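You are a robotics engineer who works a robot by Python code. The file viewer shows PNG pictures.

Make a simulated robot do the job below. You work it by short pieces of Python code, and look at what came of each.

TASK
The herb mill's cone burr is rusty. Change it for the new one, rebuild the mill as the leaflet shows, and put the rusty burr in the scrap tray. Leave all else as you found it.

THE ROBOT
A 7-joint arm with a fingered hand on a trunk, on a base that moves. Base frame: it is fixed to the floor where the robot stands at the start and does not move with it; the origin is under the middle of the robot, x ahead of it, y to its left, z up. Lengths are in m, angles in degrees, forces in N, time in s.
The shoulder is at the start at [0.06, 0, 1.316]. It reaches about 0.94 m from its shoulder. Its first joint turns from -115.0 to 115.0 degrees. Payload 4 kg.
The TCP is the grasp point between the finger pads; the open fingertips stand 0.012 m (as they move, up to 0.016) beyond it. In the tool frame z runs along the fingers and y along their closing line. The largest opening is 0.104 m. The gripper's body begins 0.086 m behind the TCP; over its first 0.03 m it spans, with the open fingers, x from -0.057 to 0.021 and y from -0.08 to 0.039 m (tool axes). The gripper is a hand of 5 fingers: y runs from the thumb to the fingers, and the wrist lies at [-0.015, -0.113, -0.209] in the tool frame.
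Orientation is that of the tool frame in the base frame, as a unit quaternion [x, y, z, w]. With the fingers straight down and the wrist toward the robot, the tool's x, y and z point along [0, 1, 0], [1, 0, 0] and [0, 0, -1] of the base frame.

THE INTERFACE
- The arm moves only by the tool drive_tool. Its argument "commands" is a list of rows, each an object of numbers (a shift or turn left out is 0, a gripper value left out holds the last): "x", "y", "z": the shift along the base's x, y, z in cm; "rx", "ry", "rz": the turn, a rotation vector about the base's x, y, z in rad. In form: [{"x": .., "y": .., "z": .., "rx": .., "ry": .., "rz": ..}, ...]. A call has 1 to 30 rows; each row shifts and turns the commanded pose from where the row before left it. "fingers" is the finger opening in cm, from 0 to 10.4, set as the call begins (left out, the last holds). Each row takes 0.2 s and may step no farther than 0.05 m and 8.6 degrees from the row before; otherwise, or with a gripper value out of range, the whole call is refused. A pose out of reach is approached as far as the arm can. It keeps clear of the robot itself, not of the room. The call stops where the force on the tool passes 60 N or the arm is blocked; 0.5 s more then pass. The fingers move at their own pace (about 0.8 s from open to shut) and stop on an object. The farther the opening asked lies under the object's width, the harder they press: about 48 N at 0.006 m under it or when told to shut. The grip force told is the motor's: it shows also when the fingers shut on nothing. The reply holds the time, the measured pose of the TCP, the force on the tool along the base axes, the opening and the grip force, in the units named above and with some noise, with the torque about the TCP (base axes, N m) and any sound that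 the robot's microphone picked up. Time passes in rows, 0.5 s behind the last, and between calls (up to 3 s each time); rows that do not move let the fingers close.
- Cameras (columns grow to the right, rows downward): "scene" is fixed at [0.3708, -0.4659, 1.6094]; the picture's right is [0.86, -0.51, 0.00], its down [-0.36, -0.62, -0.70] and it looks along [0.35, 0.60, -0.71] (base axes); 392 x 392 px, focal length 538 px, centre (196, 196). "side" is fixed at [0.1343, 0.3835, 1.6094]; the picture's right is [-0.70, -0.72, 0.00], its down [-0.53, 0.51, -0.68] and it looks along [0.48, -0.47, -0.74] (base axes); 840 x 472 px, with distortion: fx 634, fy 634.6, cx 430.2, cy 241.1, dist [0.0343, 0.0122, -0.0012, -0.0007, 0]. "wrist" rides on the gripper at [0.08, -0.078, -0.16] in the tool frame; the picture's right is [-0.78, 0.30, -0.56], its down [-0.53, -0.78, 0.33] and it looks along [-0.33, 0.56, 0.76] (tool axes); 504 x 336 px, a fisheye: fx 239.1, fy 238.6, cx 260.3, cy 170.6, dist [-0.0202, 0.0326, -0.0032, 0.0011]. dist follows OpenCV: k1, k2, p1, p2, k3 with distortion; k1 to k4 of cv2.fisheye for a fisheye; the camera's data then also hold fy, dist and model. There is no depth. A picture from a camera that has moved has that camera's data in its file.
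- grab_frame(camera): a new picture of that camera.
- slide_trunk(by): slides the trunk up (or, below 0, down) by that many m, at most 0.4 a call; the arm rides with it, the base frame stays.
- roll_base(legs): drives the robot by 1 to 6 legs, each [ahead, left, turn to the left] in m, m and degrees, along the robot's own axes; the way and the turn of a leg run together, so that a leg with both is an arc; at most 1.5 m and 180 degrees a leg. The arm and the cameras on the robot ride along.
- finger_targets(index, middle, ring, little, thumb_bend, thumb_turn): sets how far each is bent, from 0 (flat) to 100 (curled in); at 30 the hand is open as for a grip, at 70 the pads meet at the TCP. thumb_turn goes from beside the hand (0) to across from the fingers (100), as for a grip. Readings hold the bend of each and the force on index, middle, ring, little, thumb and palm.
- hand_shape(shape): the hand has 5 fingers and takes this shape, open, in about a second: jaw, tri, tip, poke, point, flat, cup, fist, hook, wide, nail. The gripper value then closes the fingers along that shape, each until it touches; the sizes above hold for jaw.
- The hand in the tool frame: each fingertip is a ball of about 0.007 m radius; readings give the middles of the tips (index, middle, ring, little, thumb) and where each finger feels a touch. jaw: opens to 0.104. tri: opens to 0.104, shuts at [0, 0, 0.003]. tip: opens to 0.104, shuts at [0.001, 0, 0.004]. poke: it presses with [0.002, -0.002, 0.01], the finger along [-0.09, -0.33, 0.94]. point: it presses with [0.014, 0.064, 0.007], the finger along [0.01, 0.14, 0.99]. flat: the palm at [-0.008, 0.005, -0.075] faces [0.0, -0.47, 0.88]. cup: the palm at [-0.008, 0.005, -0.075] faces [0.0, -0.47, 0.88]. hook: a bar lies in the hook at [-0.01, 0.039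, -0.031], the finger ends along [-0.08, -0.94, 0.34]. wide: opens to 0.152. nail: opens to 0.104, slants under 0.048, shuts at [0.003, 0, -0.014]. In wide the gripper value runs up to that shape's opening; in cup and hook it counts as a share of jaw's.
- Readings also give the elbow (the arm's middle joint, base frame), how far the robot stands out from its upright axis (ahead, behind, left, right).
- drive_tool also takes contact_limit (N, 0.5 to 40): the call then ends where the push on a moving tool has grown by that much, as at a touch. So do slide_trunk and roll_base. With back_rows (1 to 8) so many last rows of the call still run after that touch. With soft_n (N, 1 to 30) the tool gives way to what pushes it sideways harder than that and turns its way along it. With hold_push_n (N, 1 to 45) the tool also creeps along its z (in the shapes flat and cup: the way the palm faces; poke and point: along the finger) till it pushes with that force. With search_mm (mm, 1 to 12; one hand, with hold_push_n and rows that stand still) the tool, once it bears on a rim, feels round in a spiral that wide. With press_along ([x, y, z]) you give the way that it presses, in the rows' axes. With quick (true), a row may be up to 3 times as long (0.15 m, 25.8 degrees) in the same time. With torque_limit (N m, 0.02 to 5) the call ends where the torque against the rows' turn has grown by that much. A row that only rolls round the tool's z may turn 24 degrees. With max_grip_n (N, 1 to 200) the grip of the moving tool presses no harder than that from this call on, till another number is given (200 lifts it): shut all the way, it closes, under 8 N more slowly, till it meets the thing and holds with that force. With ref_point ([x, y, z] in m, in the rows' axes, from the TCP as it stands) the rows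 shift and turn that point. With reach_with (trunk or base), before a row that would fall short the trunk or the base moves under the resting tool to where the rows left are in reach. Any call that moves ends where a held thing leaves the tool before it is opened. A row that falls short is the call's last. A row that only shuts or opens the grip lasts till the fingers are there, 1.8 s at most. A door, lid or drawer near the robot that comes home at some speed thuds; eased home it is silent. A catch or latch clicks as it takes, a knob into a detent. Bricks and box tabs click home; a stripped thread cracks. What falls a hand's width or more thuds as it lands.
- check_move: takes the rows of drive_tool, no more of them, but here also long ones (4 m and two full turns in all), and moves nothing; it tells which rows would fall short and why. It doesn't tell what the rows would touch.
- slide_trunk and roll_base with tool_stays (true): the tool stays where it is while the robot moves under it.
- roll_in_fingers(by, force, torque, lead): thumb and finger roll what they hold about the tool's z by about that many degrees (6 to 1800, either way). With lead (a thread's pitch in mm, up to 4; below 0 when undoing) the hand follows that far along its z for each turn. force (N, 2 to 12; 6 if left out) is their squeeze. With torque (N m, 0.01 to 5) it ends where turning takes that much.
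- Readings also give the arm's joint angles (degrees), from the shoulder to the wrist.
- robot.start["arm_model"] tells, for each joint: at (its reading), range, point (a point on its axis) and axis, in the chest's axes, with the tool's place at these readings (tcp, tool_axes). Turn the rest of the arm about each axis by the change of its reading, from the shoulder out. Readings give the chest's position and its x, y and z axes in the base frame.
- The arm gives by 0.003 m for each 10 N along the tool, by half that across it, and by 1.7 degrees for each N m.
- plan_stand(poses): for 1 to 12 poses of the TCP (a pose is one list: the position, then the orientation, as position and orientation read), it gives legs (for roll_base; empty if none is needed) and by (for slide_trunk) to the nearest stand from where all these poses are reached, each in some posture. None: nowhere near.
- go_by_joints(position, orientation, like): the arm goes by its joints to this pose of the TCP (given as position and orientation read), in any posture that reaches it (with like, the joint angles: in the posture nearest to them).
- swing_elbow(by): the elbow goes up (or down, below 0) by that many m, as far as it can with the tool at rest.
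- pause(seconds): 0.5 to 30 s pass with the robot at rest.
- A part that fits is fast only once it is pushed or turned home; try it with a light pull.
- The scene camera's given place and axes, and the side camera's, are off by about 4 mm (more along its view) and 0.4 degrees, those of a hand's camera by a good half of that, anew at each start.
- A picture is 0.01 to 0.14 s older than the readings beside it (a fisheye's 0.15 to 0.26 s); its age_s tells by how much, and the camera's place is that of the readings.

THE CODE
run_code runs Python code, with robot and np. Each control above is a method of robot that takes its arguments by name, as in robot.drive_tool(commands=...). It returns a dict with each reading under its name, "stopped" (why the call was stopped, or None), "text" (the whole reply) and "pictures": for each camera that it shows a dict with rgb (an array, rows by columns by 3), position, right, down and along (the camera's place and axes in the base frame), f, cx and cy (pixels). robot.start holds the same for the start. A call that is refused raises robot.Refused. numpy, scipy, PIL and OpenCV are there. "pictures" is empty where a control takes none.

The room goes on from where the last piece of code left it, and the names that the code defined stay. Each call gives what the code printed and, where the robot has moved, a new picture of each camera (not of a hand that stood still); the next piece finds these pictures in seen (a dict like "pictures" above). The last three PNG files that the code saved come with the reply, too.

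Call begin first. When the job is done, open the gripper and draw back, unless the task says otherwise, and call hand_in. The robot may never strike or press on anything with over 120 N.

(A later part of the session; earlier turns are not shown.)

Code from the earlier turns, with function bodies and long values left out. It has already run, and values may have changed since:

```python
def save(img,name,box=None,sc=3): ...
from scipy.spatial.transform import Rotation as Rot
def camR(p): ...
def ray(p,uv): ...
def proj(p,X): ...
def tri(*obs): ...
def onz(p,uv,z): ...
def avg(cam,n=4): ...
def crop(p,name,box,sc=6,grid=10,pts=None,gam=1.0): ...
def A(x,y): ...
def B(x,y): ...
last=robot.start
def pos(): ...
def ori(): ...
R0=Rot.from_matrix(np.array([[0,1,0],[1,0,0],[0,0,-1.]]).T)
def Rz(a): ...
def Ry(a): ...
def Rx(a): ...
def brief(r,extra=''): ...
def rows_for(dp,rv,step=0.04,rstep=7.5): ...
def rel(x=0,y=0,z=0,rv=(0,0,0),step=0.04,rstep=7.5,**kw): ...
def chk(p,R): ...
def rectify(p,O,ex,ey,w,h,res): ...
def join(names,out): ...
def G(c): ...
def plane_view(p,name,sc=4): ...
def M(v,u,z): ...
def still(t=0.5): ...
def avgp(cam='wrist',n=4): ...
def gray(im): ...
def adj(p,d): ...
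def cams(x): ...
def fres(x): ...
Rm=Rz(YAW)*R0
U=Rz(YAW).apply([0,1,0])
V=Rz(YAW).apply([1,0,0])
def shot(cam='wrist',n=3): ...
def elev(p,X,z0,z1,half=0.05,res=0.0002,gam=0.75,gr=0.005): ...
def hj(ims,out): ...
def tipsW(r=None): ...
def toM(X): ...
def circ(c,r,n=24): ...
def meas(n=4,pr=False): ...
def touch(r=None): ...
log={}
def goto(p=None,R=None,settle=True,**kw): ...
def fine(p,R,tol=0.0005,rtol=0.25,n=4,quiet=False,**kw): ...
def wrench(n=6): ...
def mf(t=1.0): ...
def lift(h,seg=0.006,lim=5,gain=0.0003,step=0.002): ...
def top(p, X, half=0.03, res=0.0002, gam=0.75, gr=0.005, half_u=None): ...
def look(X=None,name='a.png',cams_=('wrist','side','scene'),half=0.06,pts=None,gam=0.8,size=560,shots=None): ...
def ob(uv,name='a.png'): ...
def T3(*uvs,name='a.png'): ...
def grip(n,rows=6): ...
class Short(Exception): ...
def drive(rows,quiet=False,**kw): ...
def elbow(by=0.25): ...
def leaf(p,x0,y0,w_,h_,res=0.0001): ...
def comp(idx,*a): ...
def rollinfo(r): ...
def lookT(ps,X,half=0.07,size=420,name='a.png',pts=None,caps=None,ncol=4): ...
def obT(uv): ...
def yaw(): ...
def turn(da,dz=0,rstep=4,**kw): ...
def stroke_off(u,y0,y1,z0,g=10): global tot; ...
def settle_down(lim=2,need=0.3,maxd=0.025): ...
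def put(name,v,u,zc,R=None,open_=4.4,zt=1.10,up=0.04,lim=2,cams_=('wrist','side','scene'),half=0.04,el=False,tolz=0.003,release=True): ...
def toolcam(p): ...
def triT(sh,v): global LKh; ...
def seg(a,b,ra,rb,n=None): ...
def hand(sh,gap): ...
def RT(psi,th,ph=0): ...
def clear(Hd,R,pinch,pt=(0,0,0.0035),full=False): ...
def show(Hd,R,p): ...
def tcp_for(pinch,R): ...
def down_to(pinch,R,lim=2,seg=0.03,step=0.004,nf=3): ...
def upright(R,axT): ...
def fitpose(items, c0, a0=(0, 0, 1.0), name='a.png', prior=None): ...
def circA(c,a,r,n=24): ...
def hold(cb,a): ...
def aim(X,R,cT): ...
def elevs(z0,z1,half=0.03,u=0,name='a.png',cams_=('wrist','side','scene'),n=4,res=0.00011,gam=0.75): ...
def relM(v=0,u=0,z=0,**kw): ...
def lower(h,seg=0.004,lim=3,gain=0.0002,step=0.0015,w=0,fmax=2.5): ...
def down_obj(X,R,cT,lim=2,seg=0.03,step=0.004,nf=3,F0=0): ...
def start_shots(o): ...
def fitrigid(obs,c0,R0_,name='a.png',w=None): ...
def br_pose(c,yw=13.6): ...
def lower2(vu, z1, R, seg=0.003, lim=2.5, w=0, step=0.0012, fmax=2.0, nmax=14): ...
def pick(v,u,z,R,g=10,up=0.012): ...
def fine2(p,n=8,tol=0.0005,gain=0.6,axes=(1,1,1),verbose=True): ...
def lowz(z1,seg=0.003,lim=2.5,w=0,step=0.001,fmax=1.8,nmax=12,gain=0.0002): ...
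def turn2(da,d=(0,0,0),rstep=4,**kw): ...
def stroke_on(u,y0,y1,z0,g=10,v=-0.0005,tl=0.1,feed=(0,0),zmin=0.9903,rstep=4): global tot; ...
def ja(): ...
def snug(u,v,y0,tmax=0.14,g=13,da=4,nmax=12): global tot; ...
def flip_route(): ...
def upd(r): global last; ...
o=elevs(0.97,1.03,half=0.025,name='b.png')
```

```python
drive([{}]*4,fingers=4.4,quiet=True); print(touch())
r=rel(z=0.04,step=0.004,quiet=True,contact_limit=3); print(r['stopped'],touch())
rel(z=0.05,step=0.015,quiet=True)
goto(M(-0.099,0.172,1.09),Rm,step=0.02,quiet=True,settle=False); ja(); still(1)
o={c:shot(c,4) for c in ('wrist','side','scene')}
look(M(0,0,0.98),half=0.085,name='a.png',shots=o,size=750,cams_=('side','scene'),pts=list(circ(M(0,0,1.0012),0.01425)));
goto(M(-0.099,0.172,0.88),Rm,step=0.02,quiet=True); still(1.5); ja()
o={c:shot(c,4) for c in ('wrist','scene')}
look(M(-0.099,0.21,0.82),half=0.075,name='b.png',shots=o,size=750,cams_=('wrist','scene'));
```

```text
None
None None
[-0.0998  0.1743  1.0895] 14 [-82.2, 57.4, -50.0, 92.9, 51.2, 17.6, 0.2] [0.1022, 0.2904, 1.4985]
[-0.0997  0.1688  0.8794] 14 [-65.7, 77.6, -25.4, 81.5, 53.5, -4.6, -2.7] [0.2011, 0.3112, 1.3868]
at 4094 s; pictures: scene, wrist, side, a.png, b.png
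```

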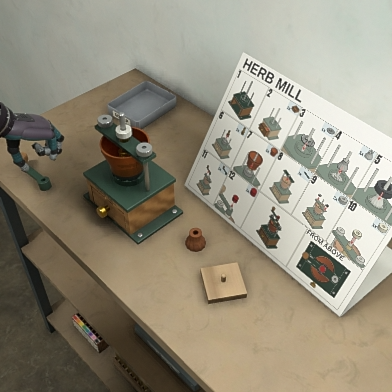

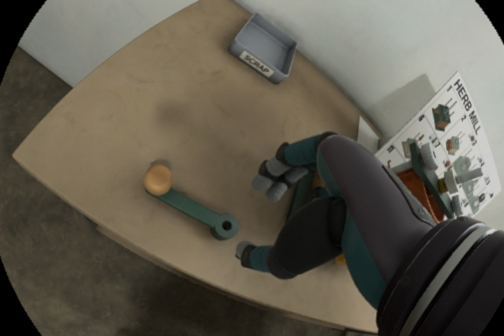

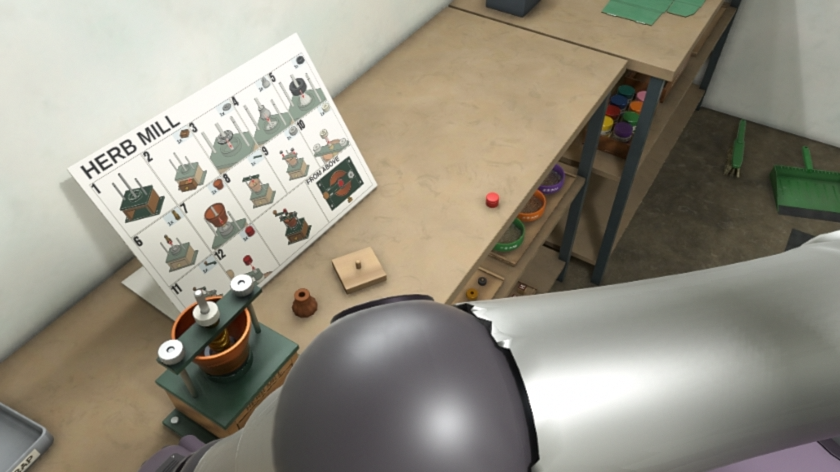

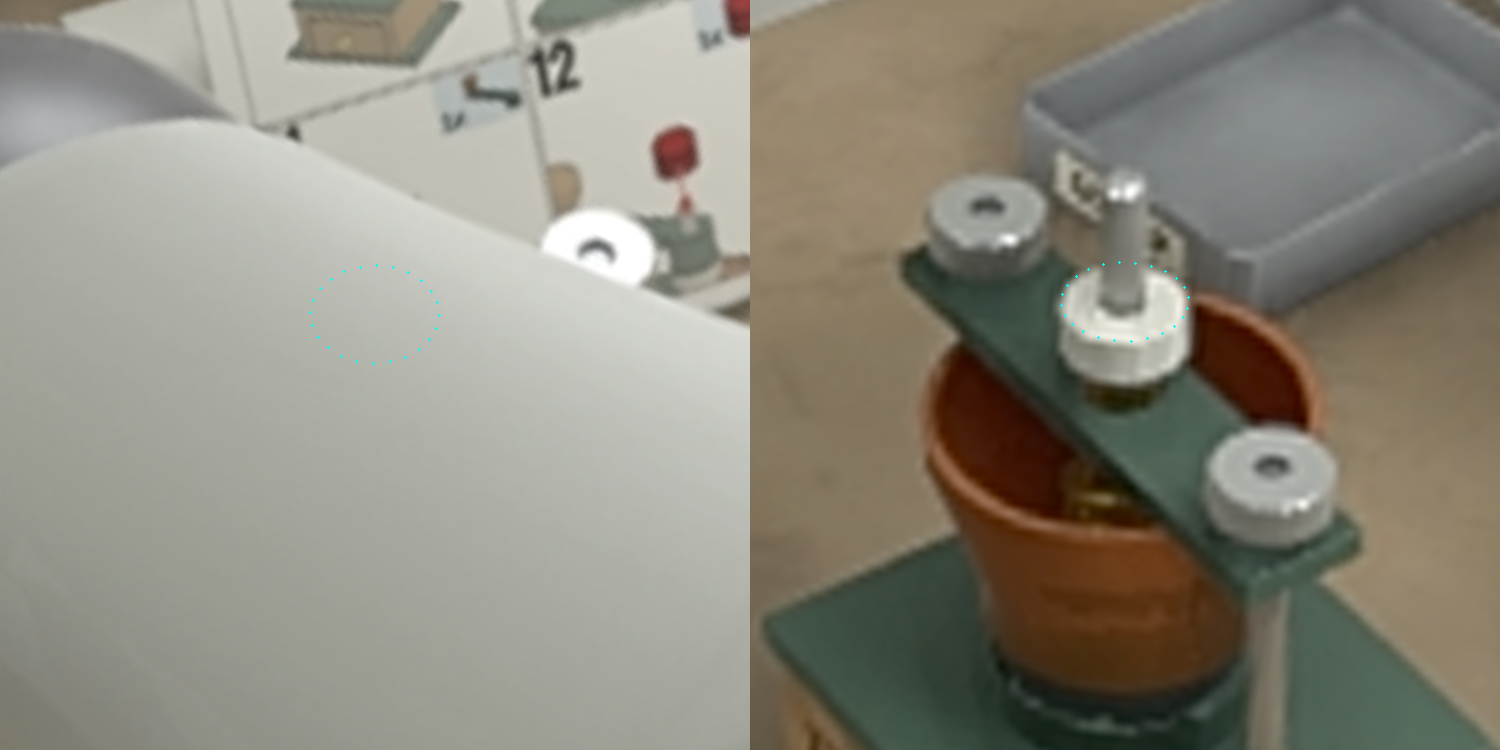

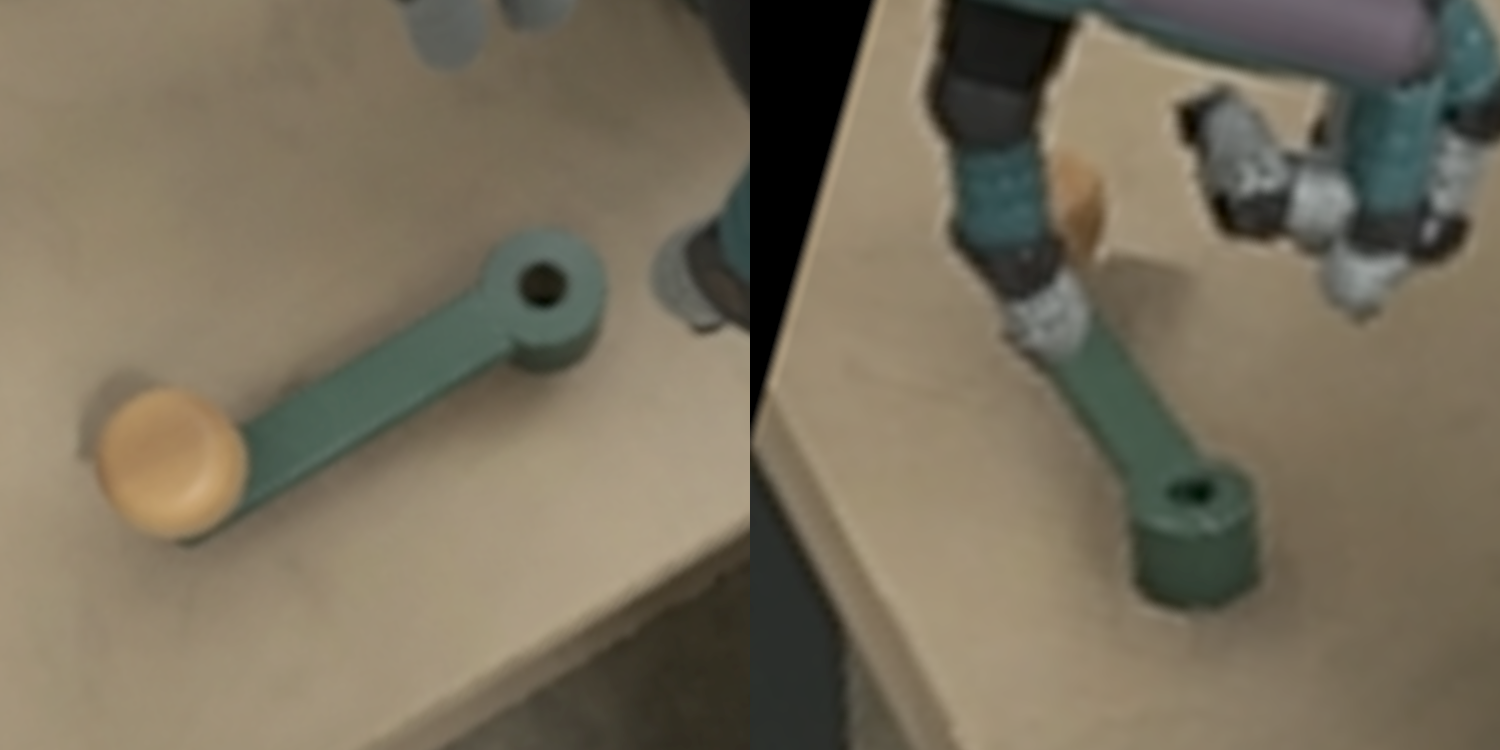

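```python
Xh=T3((543,284),(1192,491),name='b.png')
c,a=fitpose([(0,0,[(543,284),(1192,491)]),(0,0.01275,[(607,280),(548,226),(483,275),(1256,492),(1195,528),(1195,458)]),(-0.02,0.01275,[(545,373),(590,350),(1190,610),(1135,580),(1260,575)])],Xh,a0=Rot.from_rotvec(np.radians(-10)*V).apply([0,0,1.]),name='b.png')
hj([top(o['wrist'],M(-0.099,0.21,0.815),half=0.03,half_u=0.07,res=0.00015)],'a.png')
```

```text
M [-0.1     0.1708  0.8222] W [0.5029 0.4032 0.8222] tool [ 0.0019 -0.0001  0.0572] [0.0005, 0.0005]
ref M [-0.1001  0.1708  0.8222] axis(v,u) [-0.5488  8.6539] res [ 0.7  0.8  0.9 -0.5 -0.1  0.6  0.  -0.5  0.3 -0.9 -0.4 -0.5 -0.2  0.1
 -0.9 -0.1  0.3]
at 4094 s; pictures: a.png
```

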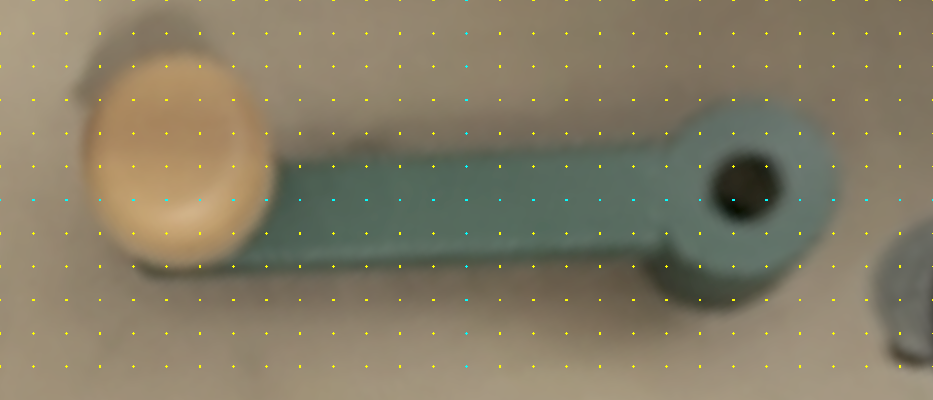

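```python
Rc=Rot.from_rotvec(np.radians(-15)*V)*Rm
goto(M(-0.099,0.171,0.85),Rc,rstep=3,step=0.01,quiet=True)
fine(M(-0.099,0.1705,0.84),Rc,n=2)
r=goto(M(-0.099,0.1703,0.8185),Rc,step=0.003,contact_limit=2,quiet=True)
fine2(M(-0.099,0.1703,0.8175),n=6,tol=0.0008); print(touch())
grip(10); grip(22,rows=7); log['crank_pick2']=(pos(),ori(),last['fingertips'],touch())
o0={c:shot(c,3) for c in ('wrist','scene')}
look(M(-0.099,0.21,0.82),half=0.075,name='a.png',shots=o0,size=750,cams_=('wrist','scene'))
lift(0.035,seg=0.012,lim=5); print(touch(),last['fingertips'])
o={c:shot(c,3) for c in ('wrist','scene')}
look(M(-0.099,0.21,0.855),half=0.075,name='b.png',shots=o,size=750,cams_=('wrist','scene'));
```

```text
fine M [-0.1011  0.1716  0.8395] err [-2.3  0.5 -0.5] ang 0.28 it1 F[0.8, -0.5, -0.1]
  err vuz [ 0.4 -1.6  0.3]
  err vuz [0.6 0.8 0.4]
  err vuz [0.7 0.2 0.2]
None
t4116.6 p[0.5047, 0.4035, 0.8157] ypr[ 13.8  -0.1 -15.1] F[0.6, -0.7, 0.5] T[0.0, 0.0, -0.02] gap 0.0163 g7.1 ff[4.6, 3.8, 0.0, 0.0, 7.2, 0.0]  
touch: [[0.008, 0.0082, 0.005], [-0.0055, 0.0099, 0.0036], -, -, [0.0015, -0.0149, 0.0031]] [[0.0081, 0.015, 0.0039], [-0.0084, 0.0131, 0.0041], [-0.0002, -0.0195, 0.0035]] meanF [0.28 0.15 0.34] M [-0.0982  0.1706  0.8157]
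t4119.1 p[0.5047, 0.4035, 0.8157] ypr[ 13.8  -0.1 -15.1] F[0.5, -0.4, 1.3] T[0.01, 0.0, 0.01] gap 0.0147 g15.4 ff[9.8, 7.0, 0.0, 0.0, 15.1, 0.0]  
touch: [[0.0089, 0.0099, 0.0051], [-0.0049, 0.009, 0.0033], -, -, [0.0027, -0.0136, 0.0031]] [[0.0096, 0.0134, 0.0046], [-0.0077, 0.0121, 0.0041], [-0.0001, -0.0187, 0.0035]] meanF [ 0.36 -0.35 -0.13] M [-0.0982  0.1706  0.8157]
[-0.0964  0.1705  0.8302] [ 0.01  0.03 -0.73] [10.6, 6.7, 0.0, 0.0, 15.3, 0.0] 0.0146 []
[-0.0989  0.1705  0.8415] [-0.04  0.11 -0.11] [0.1, 0.0, 0.0, 0.0, 0.0, 0.0] 0.0 []
t4126.4 p[0.504, 0.4032, 0.8415] ypr[ 14.3   0.2 -15. ] F[-0.3, -0.1, -0.5] T[-0.02, -0.02, 0.01] gap 0.0 g22.0 ff[0.0, 0.0, 0.0, 0.1, 0.1, 0.1] STOP:stopped in row 1: the held thing left the tool; the commanded pose is now the measured one 
[-0.0989  0.1705  0.8415] [-0.1  -0.15 -0.1 ] [0.1, 0.0, 0.0, 0.0, 0.0, 0.0] 0.0 []
None [[0.0036, 0.0034, 0.004], [-0.009, -0.0004, 0.001], [-0.0256, -0.0052, -0.0651], [-0.0371, -0.0065, -0.07], [-0.0012, -0.0025, 0.0024]]
at 4128 s; pictures: scene, wrist, side, a.png, b.png
```

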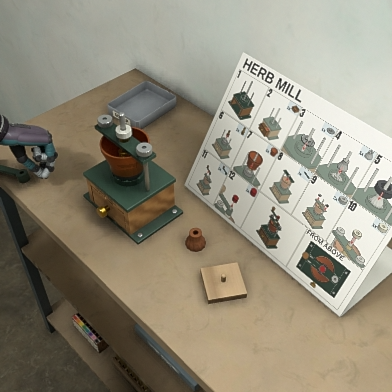

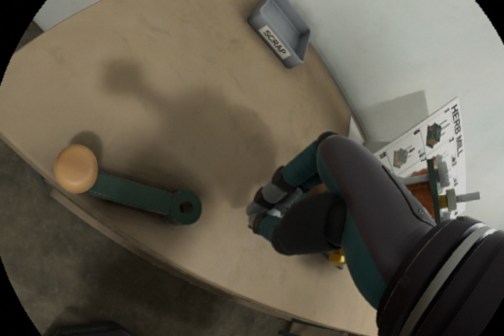

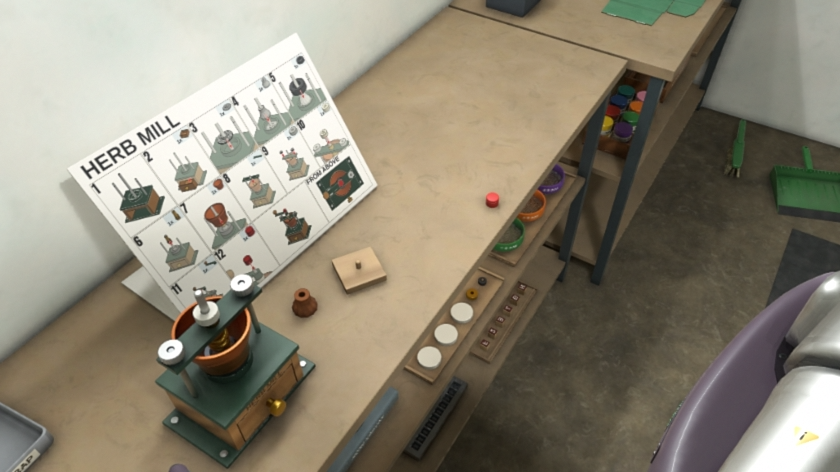

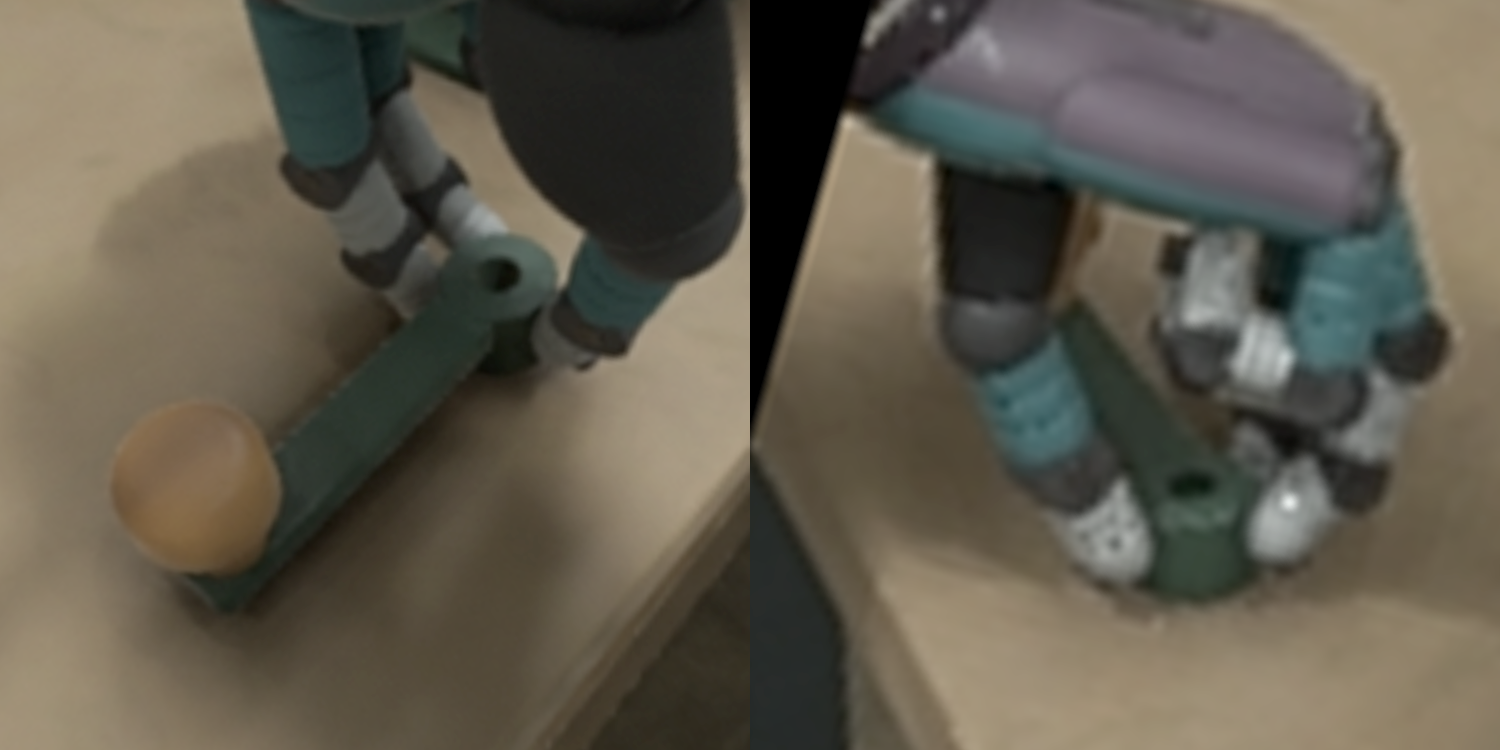

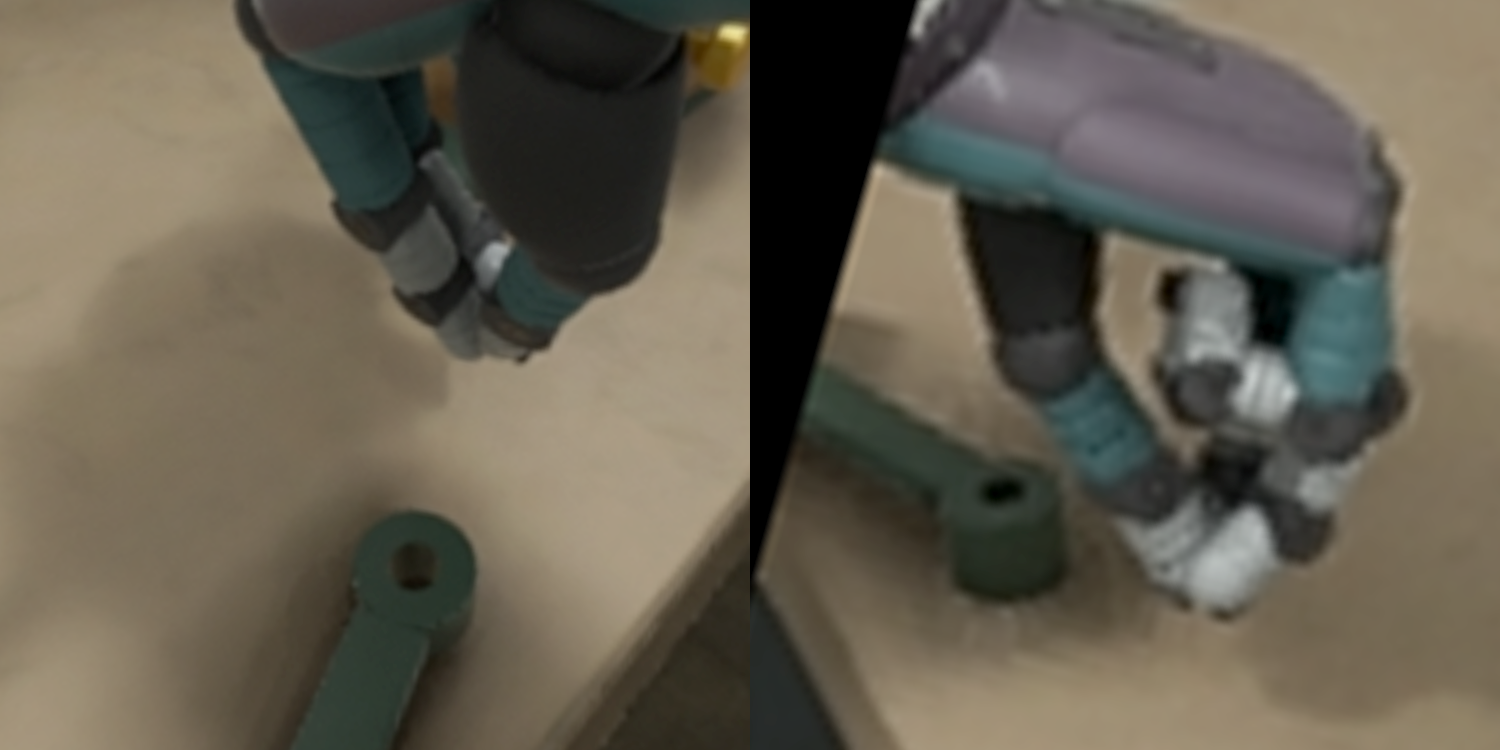

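```python
drive([{}]*3,fingers=4.4,max_grip_n=12,quiet=True)
rel(z=0.05,step=0.01,quiet=True)
goto(M(-0.11,0.21,0.91),Rm,rstep=3,step=0.01,quiet=True); still(1.5); ja()
o={c:shot(c,4) for c in ('wrist','scene')}
look(M(-0.12,0.25,0.82),half=0.075,name='b.png',shots=o,size=750,cams_=('wrist','scene'))
hj([top(o['wrist'],M(-0.12,0.25,0.801),half=0.07,half_u=0.09,res=0.0002,gr=0.01)],'a.png')
```

```text
[-0.1077  0.2114  0.9111] 14 [-78.7, 80.1, -40.3, 80.4, 68.6, 7.1, -3.9] [0.1273, 0.3386, 1.3738]
at 4135 s; pictures: scene, wrist, side, b.png, a.png
```

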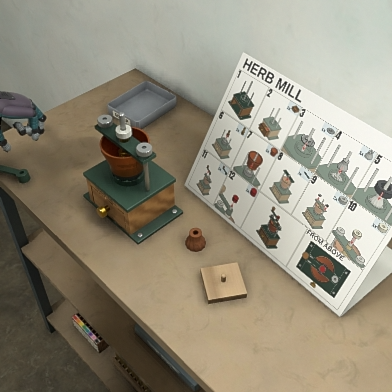

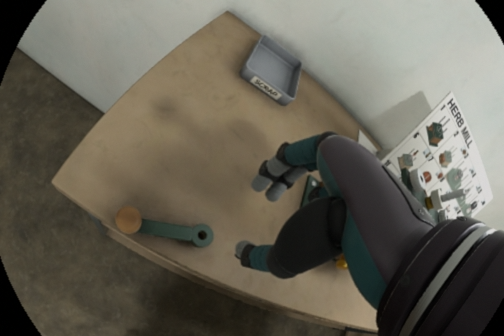

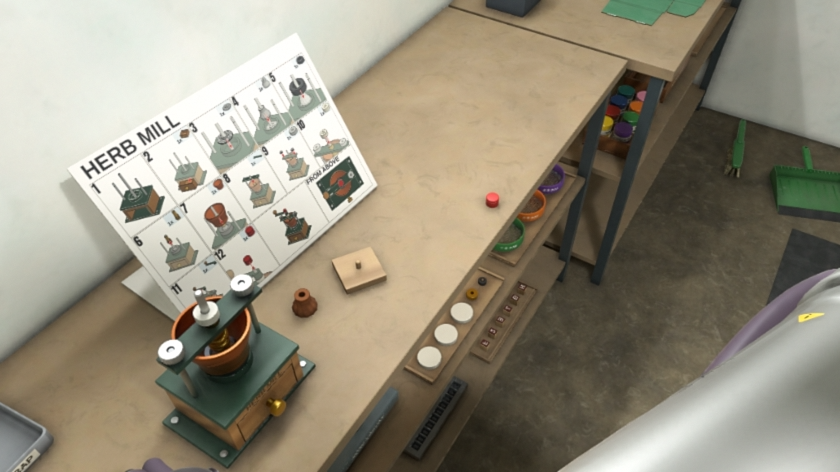

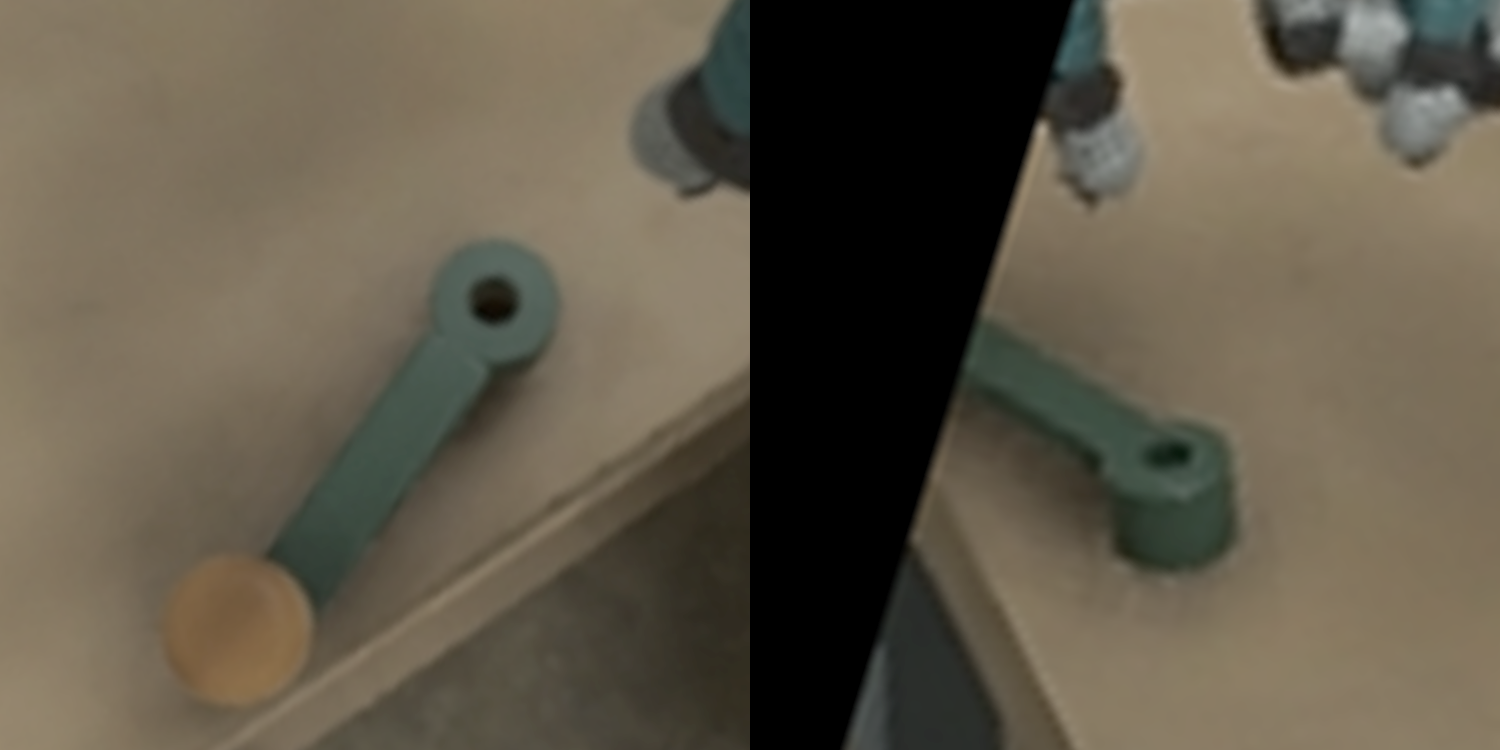

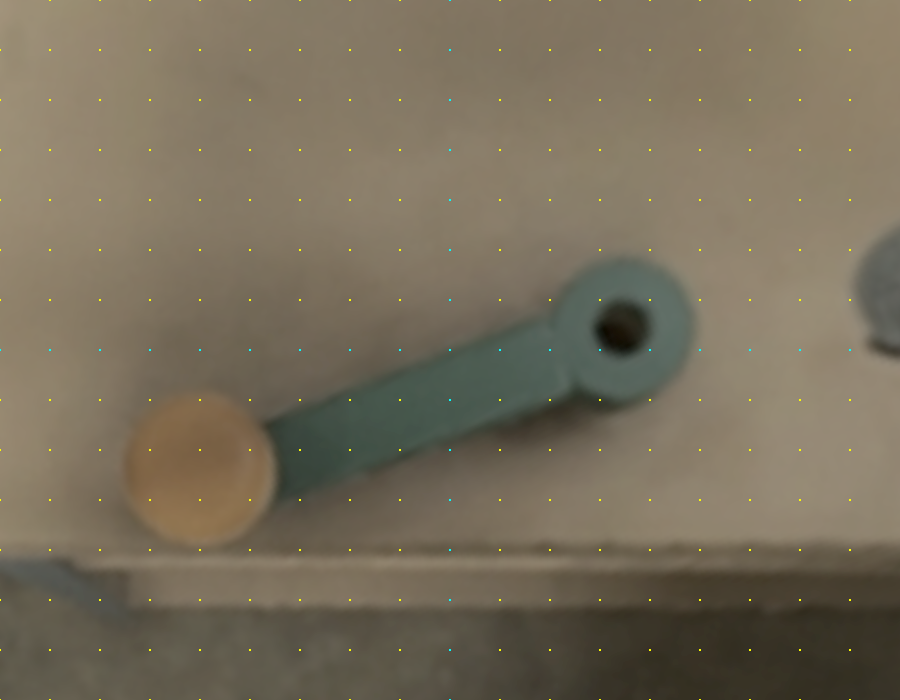

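```python
Xh=T3((494,300),(1167,453),name='b.png')
def crank_frame(yw,pitch):
    # axes: a (along the arm), b (across, toward the fingers), n (hub axis)
    Rk=Rz(yw)*Rot.from_rotvec(np.radians(-pitch)*np.array([1.,0,0]))
    return Rk.apply([0,1.,0]),Rk.apply([1.,0,0]),Rk.apply([0,0,1.])
def crank_pts(X,yw,pitch,Rk=None):
    a,b,n=crank_frame(yw,pitch) if Rk is None else (Rk.apply([0,1.,0]),Rk.apply([1.,0,0]),Rk.apply([0,0,1.]))
    P=list(circA(X,n,0.01275))+list(circA(X-0.02*n,n,0.01275))
    for s in np.arange(0.012,0.09,0.005): P+=[X+s*a+0.008*b,X+s*a-0.008*b,X+s*a-0.008*b-0.006*n]
    return P
look(M(-0.12,0.25,0.82),half=0.06,name='a.png',shots=o,size=750,cams_=('wrist','scene'),pts=crank_pts(Xh,33,10));
```

```text
M [-0.1212  0.2218  0.8227] W [0.47   0.4476 0.8227] tool [ 0.0102 -0.0131  0.0885] [0.0001, 0.0001]
at 4135 s; pictures: a.png
```

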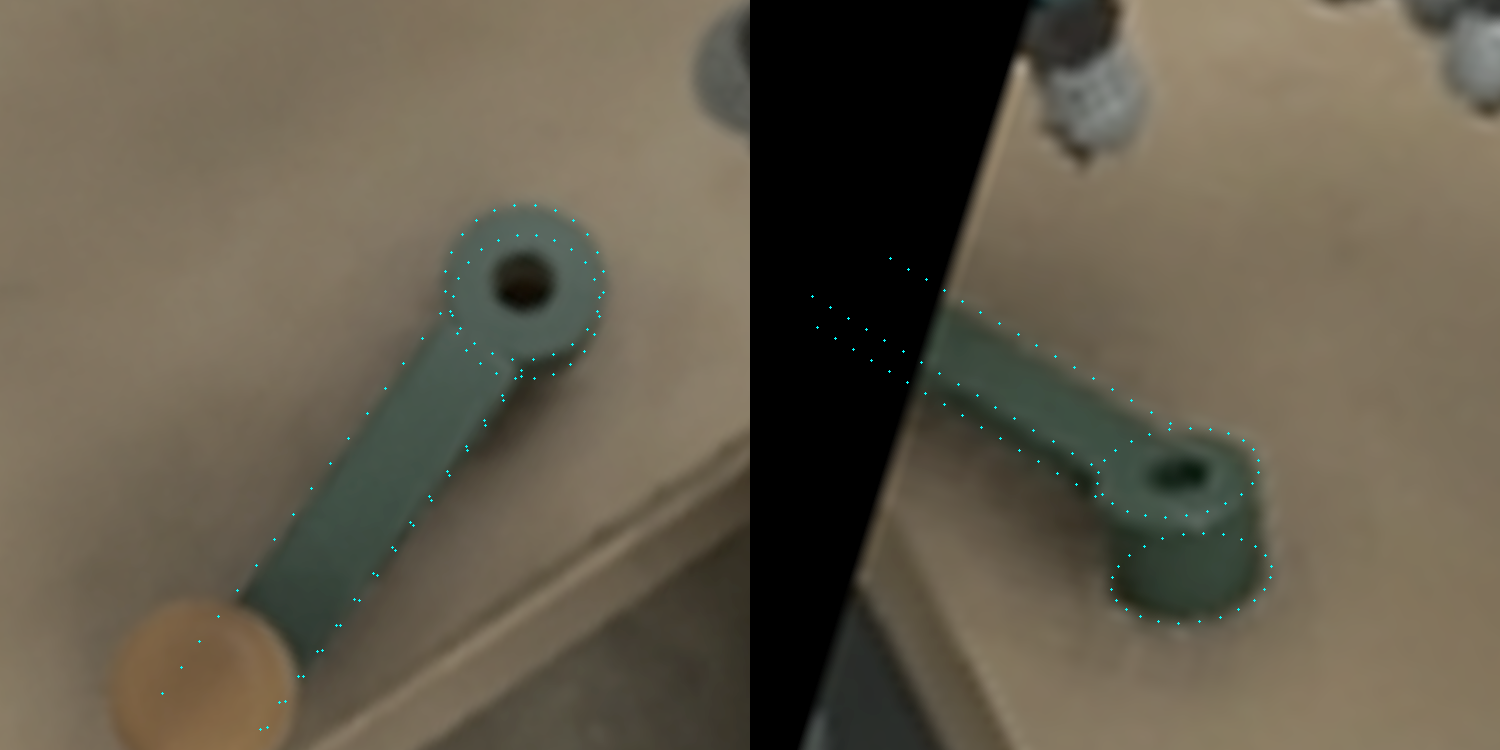

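```python
a,b,n=crank_frame(33,10)
Rk=Rz(33)*Rot.from_rotvec(np.radians(-10)*np.array([1.,0,0]))
Rc=Rot.from_rotvec(np.radians(-1.5)*a)*Rk*R0
pin=Xh+0.039*a-0.0038*n; pT=pin-Rc.apply([0,-0.001,0.0036]); print(toM(pin),toM(pT))
drive([{}]*3,fingers=3.4,quiet=True)
chk(pT,Rc)
goto(pT+0.06*n,Rc,rstep=3,step=0.01,quiet=True); ja()
fine(pT+0.03*n,Rc,n=2)
r=goto(pT+0.003*n,Rc,step=0.003,contact_limit=2,quiet=True); print(r['stopped'],touch())
fine2(pT,n=8,tol=0.0007); print(touch(),toM(tipsW())[[0,1,4]])
o={c:shot(c,4) for c in ('wrist','scene')}
look(pin,half=0.06,name='a.png',shots=o,size=750,cams_=('wrist','scene'),pts=crank_pts(Xh,33,10));
```

```text
[[-0.1335  0.2575  0.8121]] [[-0.1328  0.2583  0.8157]]
every row is in reach
fingertips at the last pose, as now bent (base frame): [[0.464, 0.5, 0.81], [0.474, 0.485, 0.813], [0.45, 0.462, 0.873], [0.454, 0.453, 0.882], [0.429, 0.466, 0.811]]
[-0.1395  0.2668  0.8759] 33 [-85.7, 87.1, -41.6, 74.4, 62.3, 4.7, -8.4] [0.0876, 0.3501, 1.3281]
fine M [-0.1323  0.2641  0.8458] err [2.  1.4 0.5] ang 0.22 it1 F[0.4, 0.3, -0.2]
None None
  err vuz [0.3 1.3 0.6]
  err vuz [0.4 0.2 1.3]
  err vuz [-0.6 -1.3  0.3]
  err vuz [-0.2  0.  -0.4]
None [[-0.1129  0.2743  0.8102]
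 [-0.1075  0.2583  0.8142]
 [-0.1556  0.2497  0.8122]]
at 4159 s; pictures: scene, wrist, side, a.png
```

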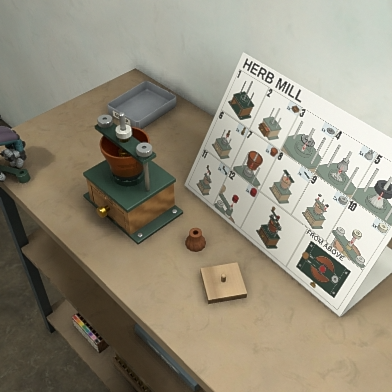

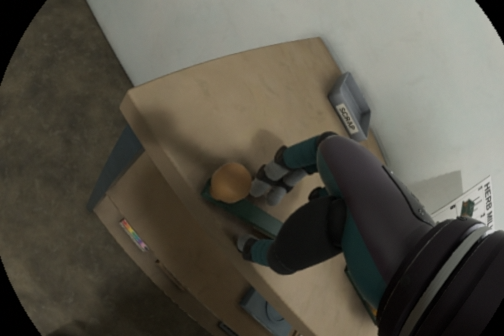

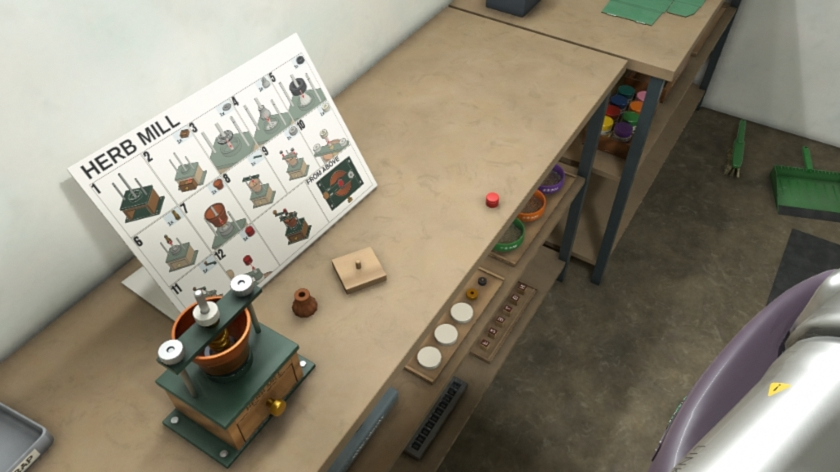

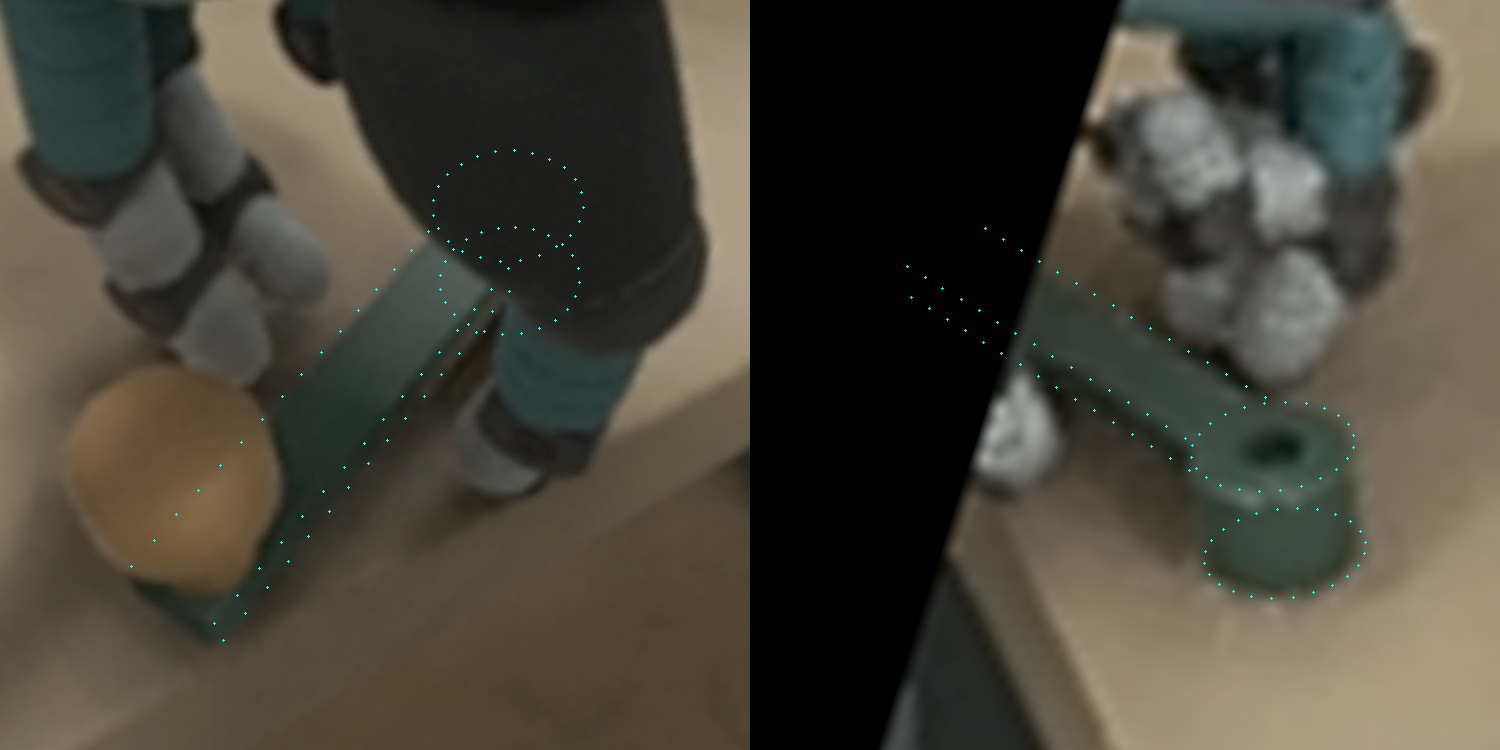

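```python
grip(10,rows=8); log['crank_pick3']=(pos(),ori(),last['fingertips'],touch())
o0={c:shot(c,3) for c in ('wrist','scene')}
look(pin,half=0.06,name='a.png',shots=o0,size=750,cams_=('wrist','scene'),pts=crank_pts(Xh,33,10))
p0=pos()
if touch() and last['finger_gap']>0.004:
    rel(z=0.006,step=0.0015,quiet=True); print(mf(2),touch(),last['finger forces'],last['finger_gap'])
    for k in range(3): still(3); print(touch(),last['finger forces'],last['finger_gap'])
    o={c:shot(c,3) for c in ('wrist','scene')}
    look(pin+pos()-p0,half=0.06,name='b.png',shots=o,size=750,cams_=('wrist','scene'),pts=crank_pts(Xh+pos()-p0,33,10));
```

```text
t4163.1 p[0.4496, 0.4803, 0.8153] ypr[ 33.6  -1.5 -10. ] F[-1.2, 0.3, -0.5] T[-0.01, 0.02, 0.05] gap 0.0072 g9.4 ff[6.4, 4.1, 0.1, 0.0, 10.4, 0.0]  
touch: [[0.0095, 0.0064, 0.0051], [-0.0086, 0.0063, 0.0031], -, -, [0.0003, -0.0102, 0.0039]] [[0.0086, 0.0105, 0.0055], [-0.0095, 0.0124, 0.0038], [-0.0004, -0.0146, 0.0033]] meanF [-0.14  0.26  0.03] M [-0.1331  0.2585  0.8153]
[ 0.17 -0.12 -1.05] touch: [[0.009, 0.0062, 0.0053], [-0.0089, 0.0073, 0.0039], -, -, [-0.0005, -0.0085, 0.0041]] [6.6, 4.1, 0.1, 0.0, 10.5, 0.1] 0.0062
touch: [[0.0095, 0.0063, 0.0052], [-0.0089, 0.0072, 0.0043], -, -, [0.0, -0.0084, 0.0043]] [6.5, 4.2, 0.0, 0.0, 10.4, 0.0] 0.0062
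touch: [[0.009, 0.0059, 0.005], [-0.0088, 0.0064, 0.0051], -, -, [-0.0007, -0.0089, 0.004]] [6.5, 4.0, 0.0, 0.1, 10.4, 0.1] 0.0062
touch: [[0.0085, 0.0059, 0.0045], [-0.0091, 0.0073, 0.0035], -, -, [-0.0003, -0.0089, 0.0031]] [6.5, 4.2, 0.1, 0.1, 10.5, 0.1] 0.0062
at 4175 s; pictures: scene, wrist, side, a.png, b.png
```

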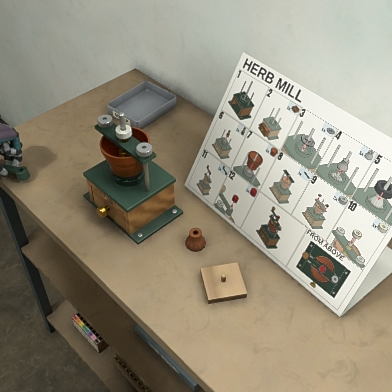

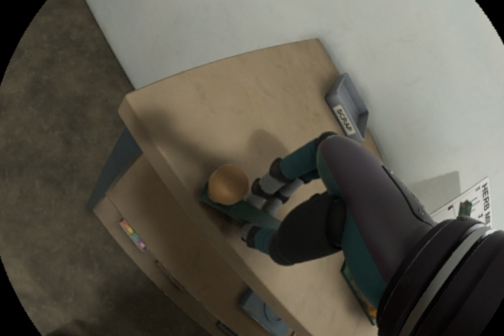

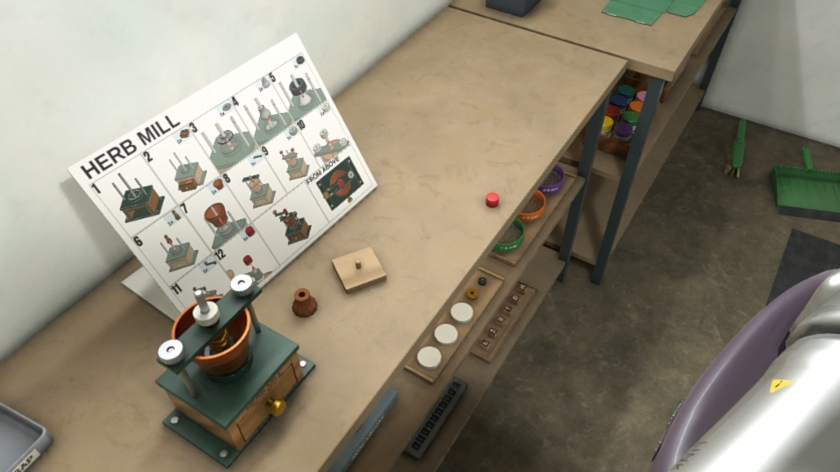

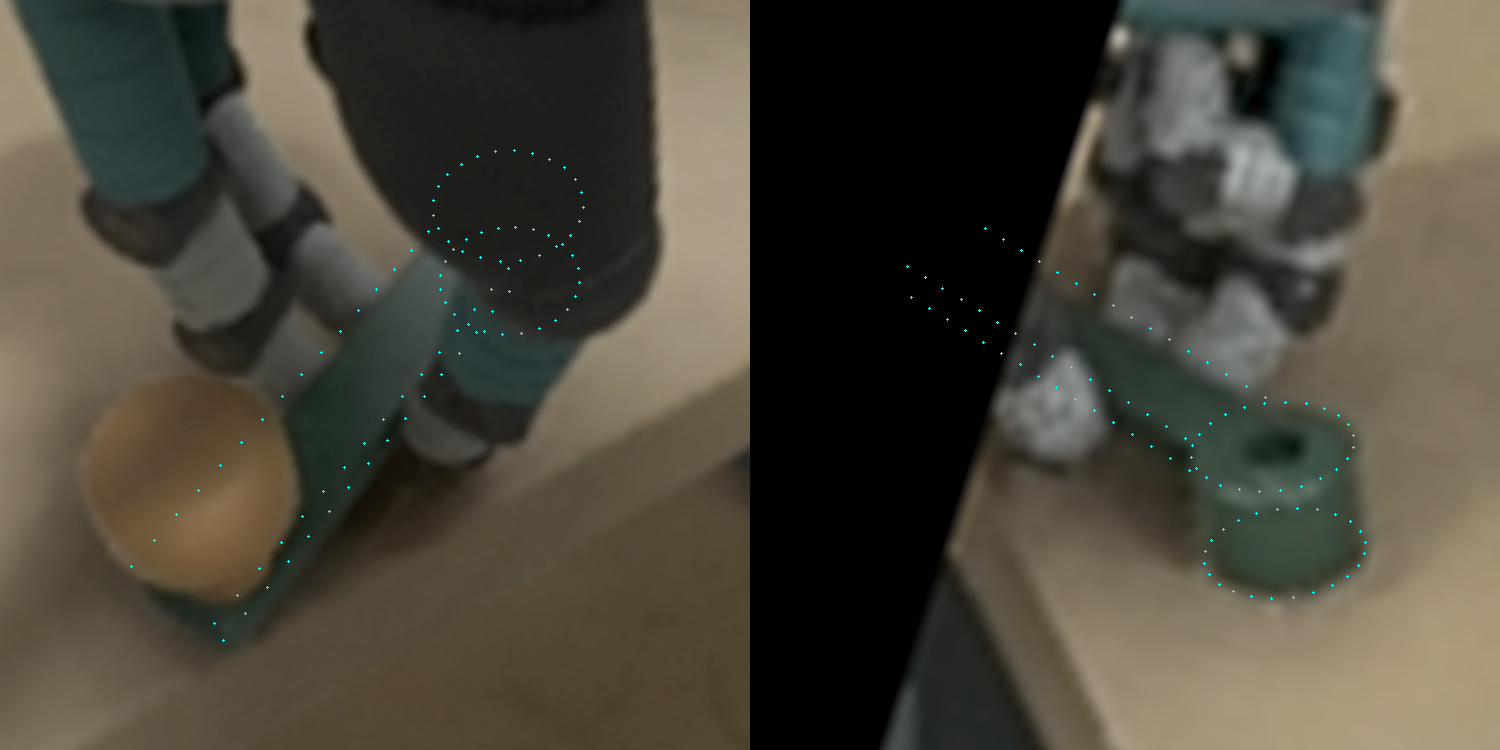

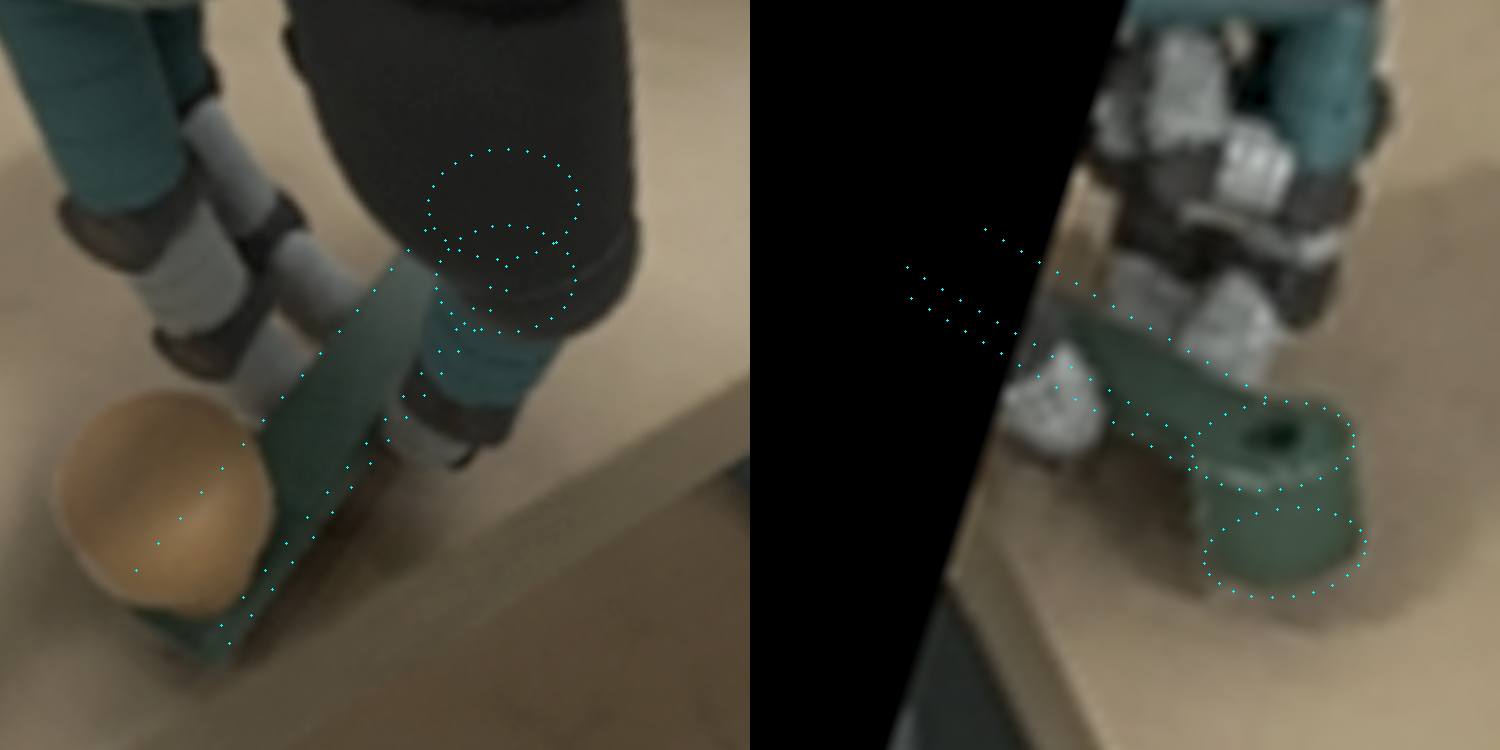

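```python
goto(M(-0.10,0.25,0.835),None,step=0.004,quiet=True,settle=False); print(touch(),last['finger_gap'])
Rc2=Rot.from_rotvec(np.radians(2.0)*V)*Rot.from_rotvec(np.radians(-1.5)*U)*Rm
goto(M(-0.06,0.24,0.845),Rc2,step=0.004,rstep=2,quiet=True,settle=False); still(2); print(touch(),last['finger_gap']); ja()
goto(M(-0.06,0.24,1.085),None,step=0.01,quiet=True,settle=False); still(1); print(touch(),last['finger_gap']); ja()
goto(M(0.001,0.039,1.085),Rc2,step=0.008,quiet=True,settle=False); still(1); print(touch(),last['finger_gap']); ja()
fine(M(0.001,0.039,1.068),Rc2,n=2,contact_limit=2)
o={c:shot(c,4) for c in ('wrist','side','scene')}
look(M(0,0.035,1.06),half=0.07,name='a.png',shots=o,size=620);
```

```text
touch: [[0.0087, 0.0054, 0.0041], [-0.0087, 0.0071, 0.0036], -, -, [0.0006, -0.0094, 0.0044]] 0.0062
touch: [[0.0103, 0.0056, 0.0047], [-0.0089, 0.0071, 0.0034], -, -, [0.001, -0.0098, 0.0044]] 0.0073
[-0.0581  0.2385  0.844 ] 14 [-76.3, 97.7, -50.6, 59.8, 68.7, 13.4, 11.7] [0.1415, 0.3375, 1.2714]
touch: [[0.01, 0.0053, 0.0061], [-0.0095, 0.0065, 0.0042], -, -, [0.0007, -0.0098, 0.0038]] 0.0073
[-0.0607  0.2371  1.0829] 14 [-84.1, 70.5, -59.4, 78.2, 61.2, 27.2, 5.1] [0.0936, 0.3302, 1.4372]
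touch: [[0.0096, 0.006, 0.005], [-0.0084, 0.008, 0.0042], -, -, [0.0007, -0.0088, 0.0036]] 0.0083
[-0.0014  0.043   1.0867] 14 [-55.2, 56.0, -39.3, 86.6, 73.3, 16.6, -38.9] [0.2289, 0.2378, 1.5111]
fine M [0.0016 0.0372 1.0696] err [ 1.  -1.6  1.6] ang 0.32 it1 F[0.4, -0.4, 0.1]
at 4201 s; pictures: scene, wrist, side, a.png
```

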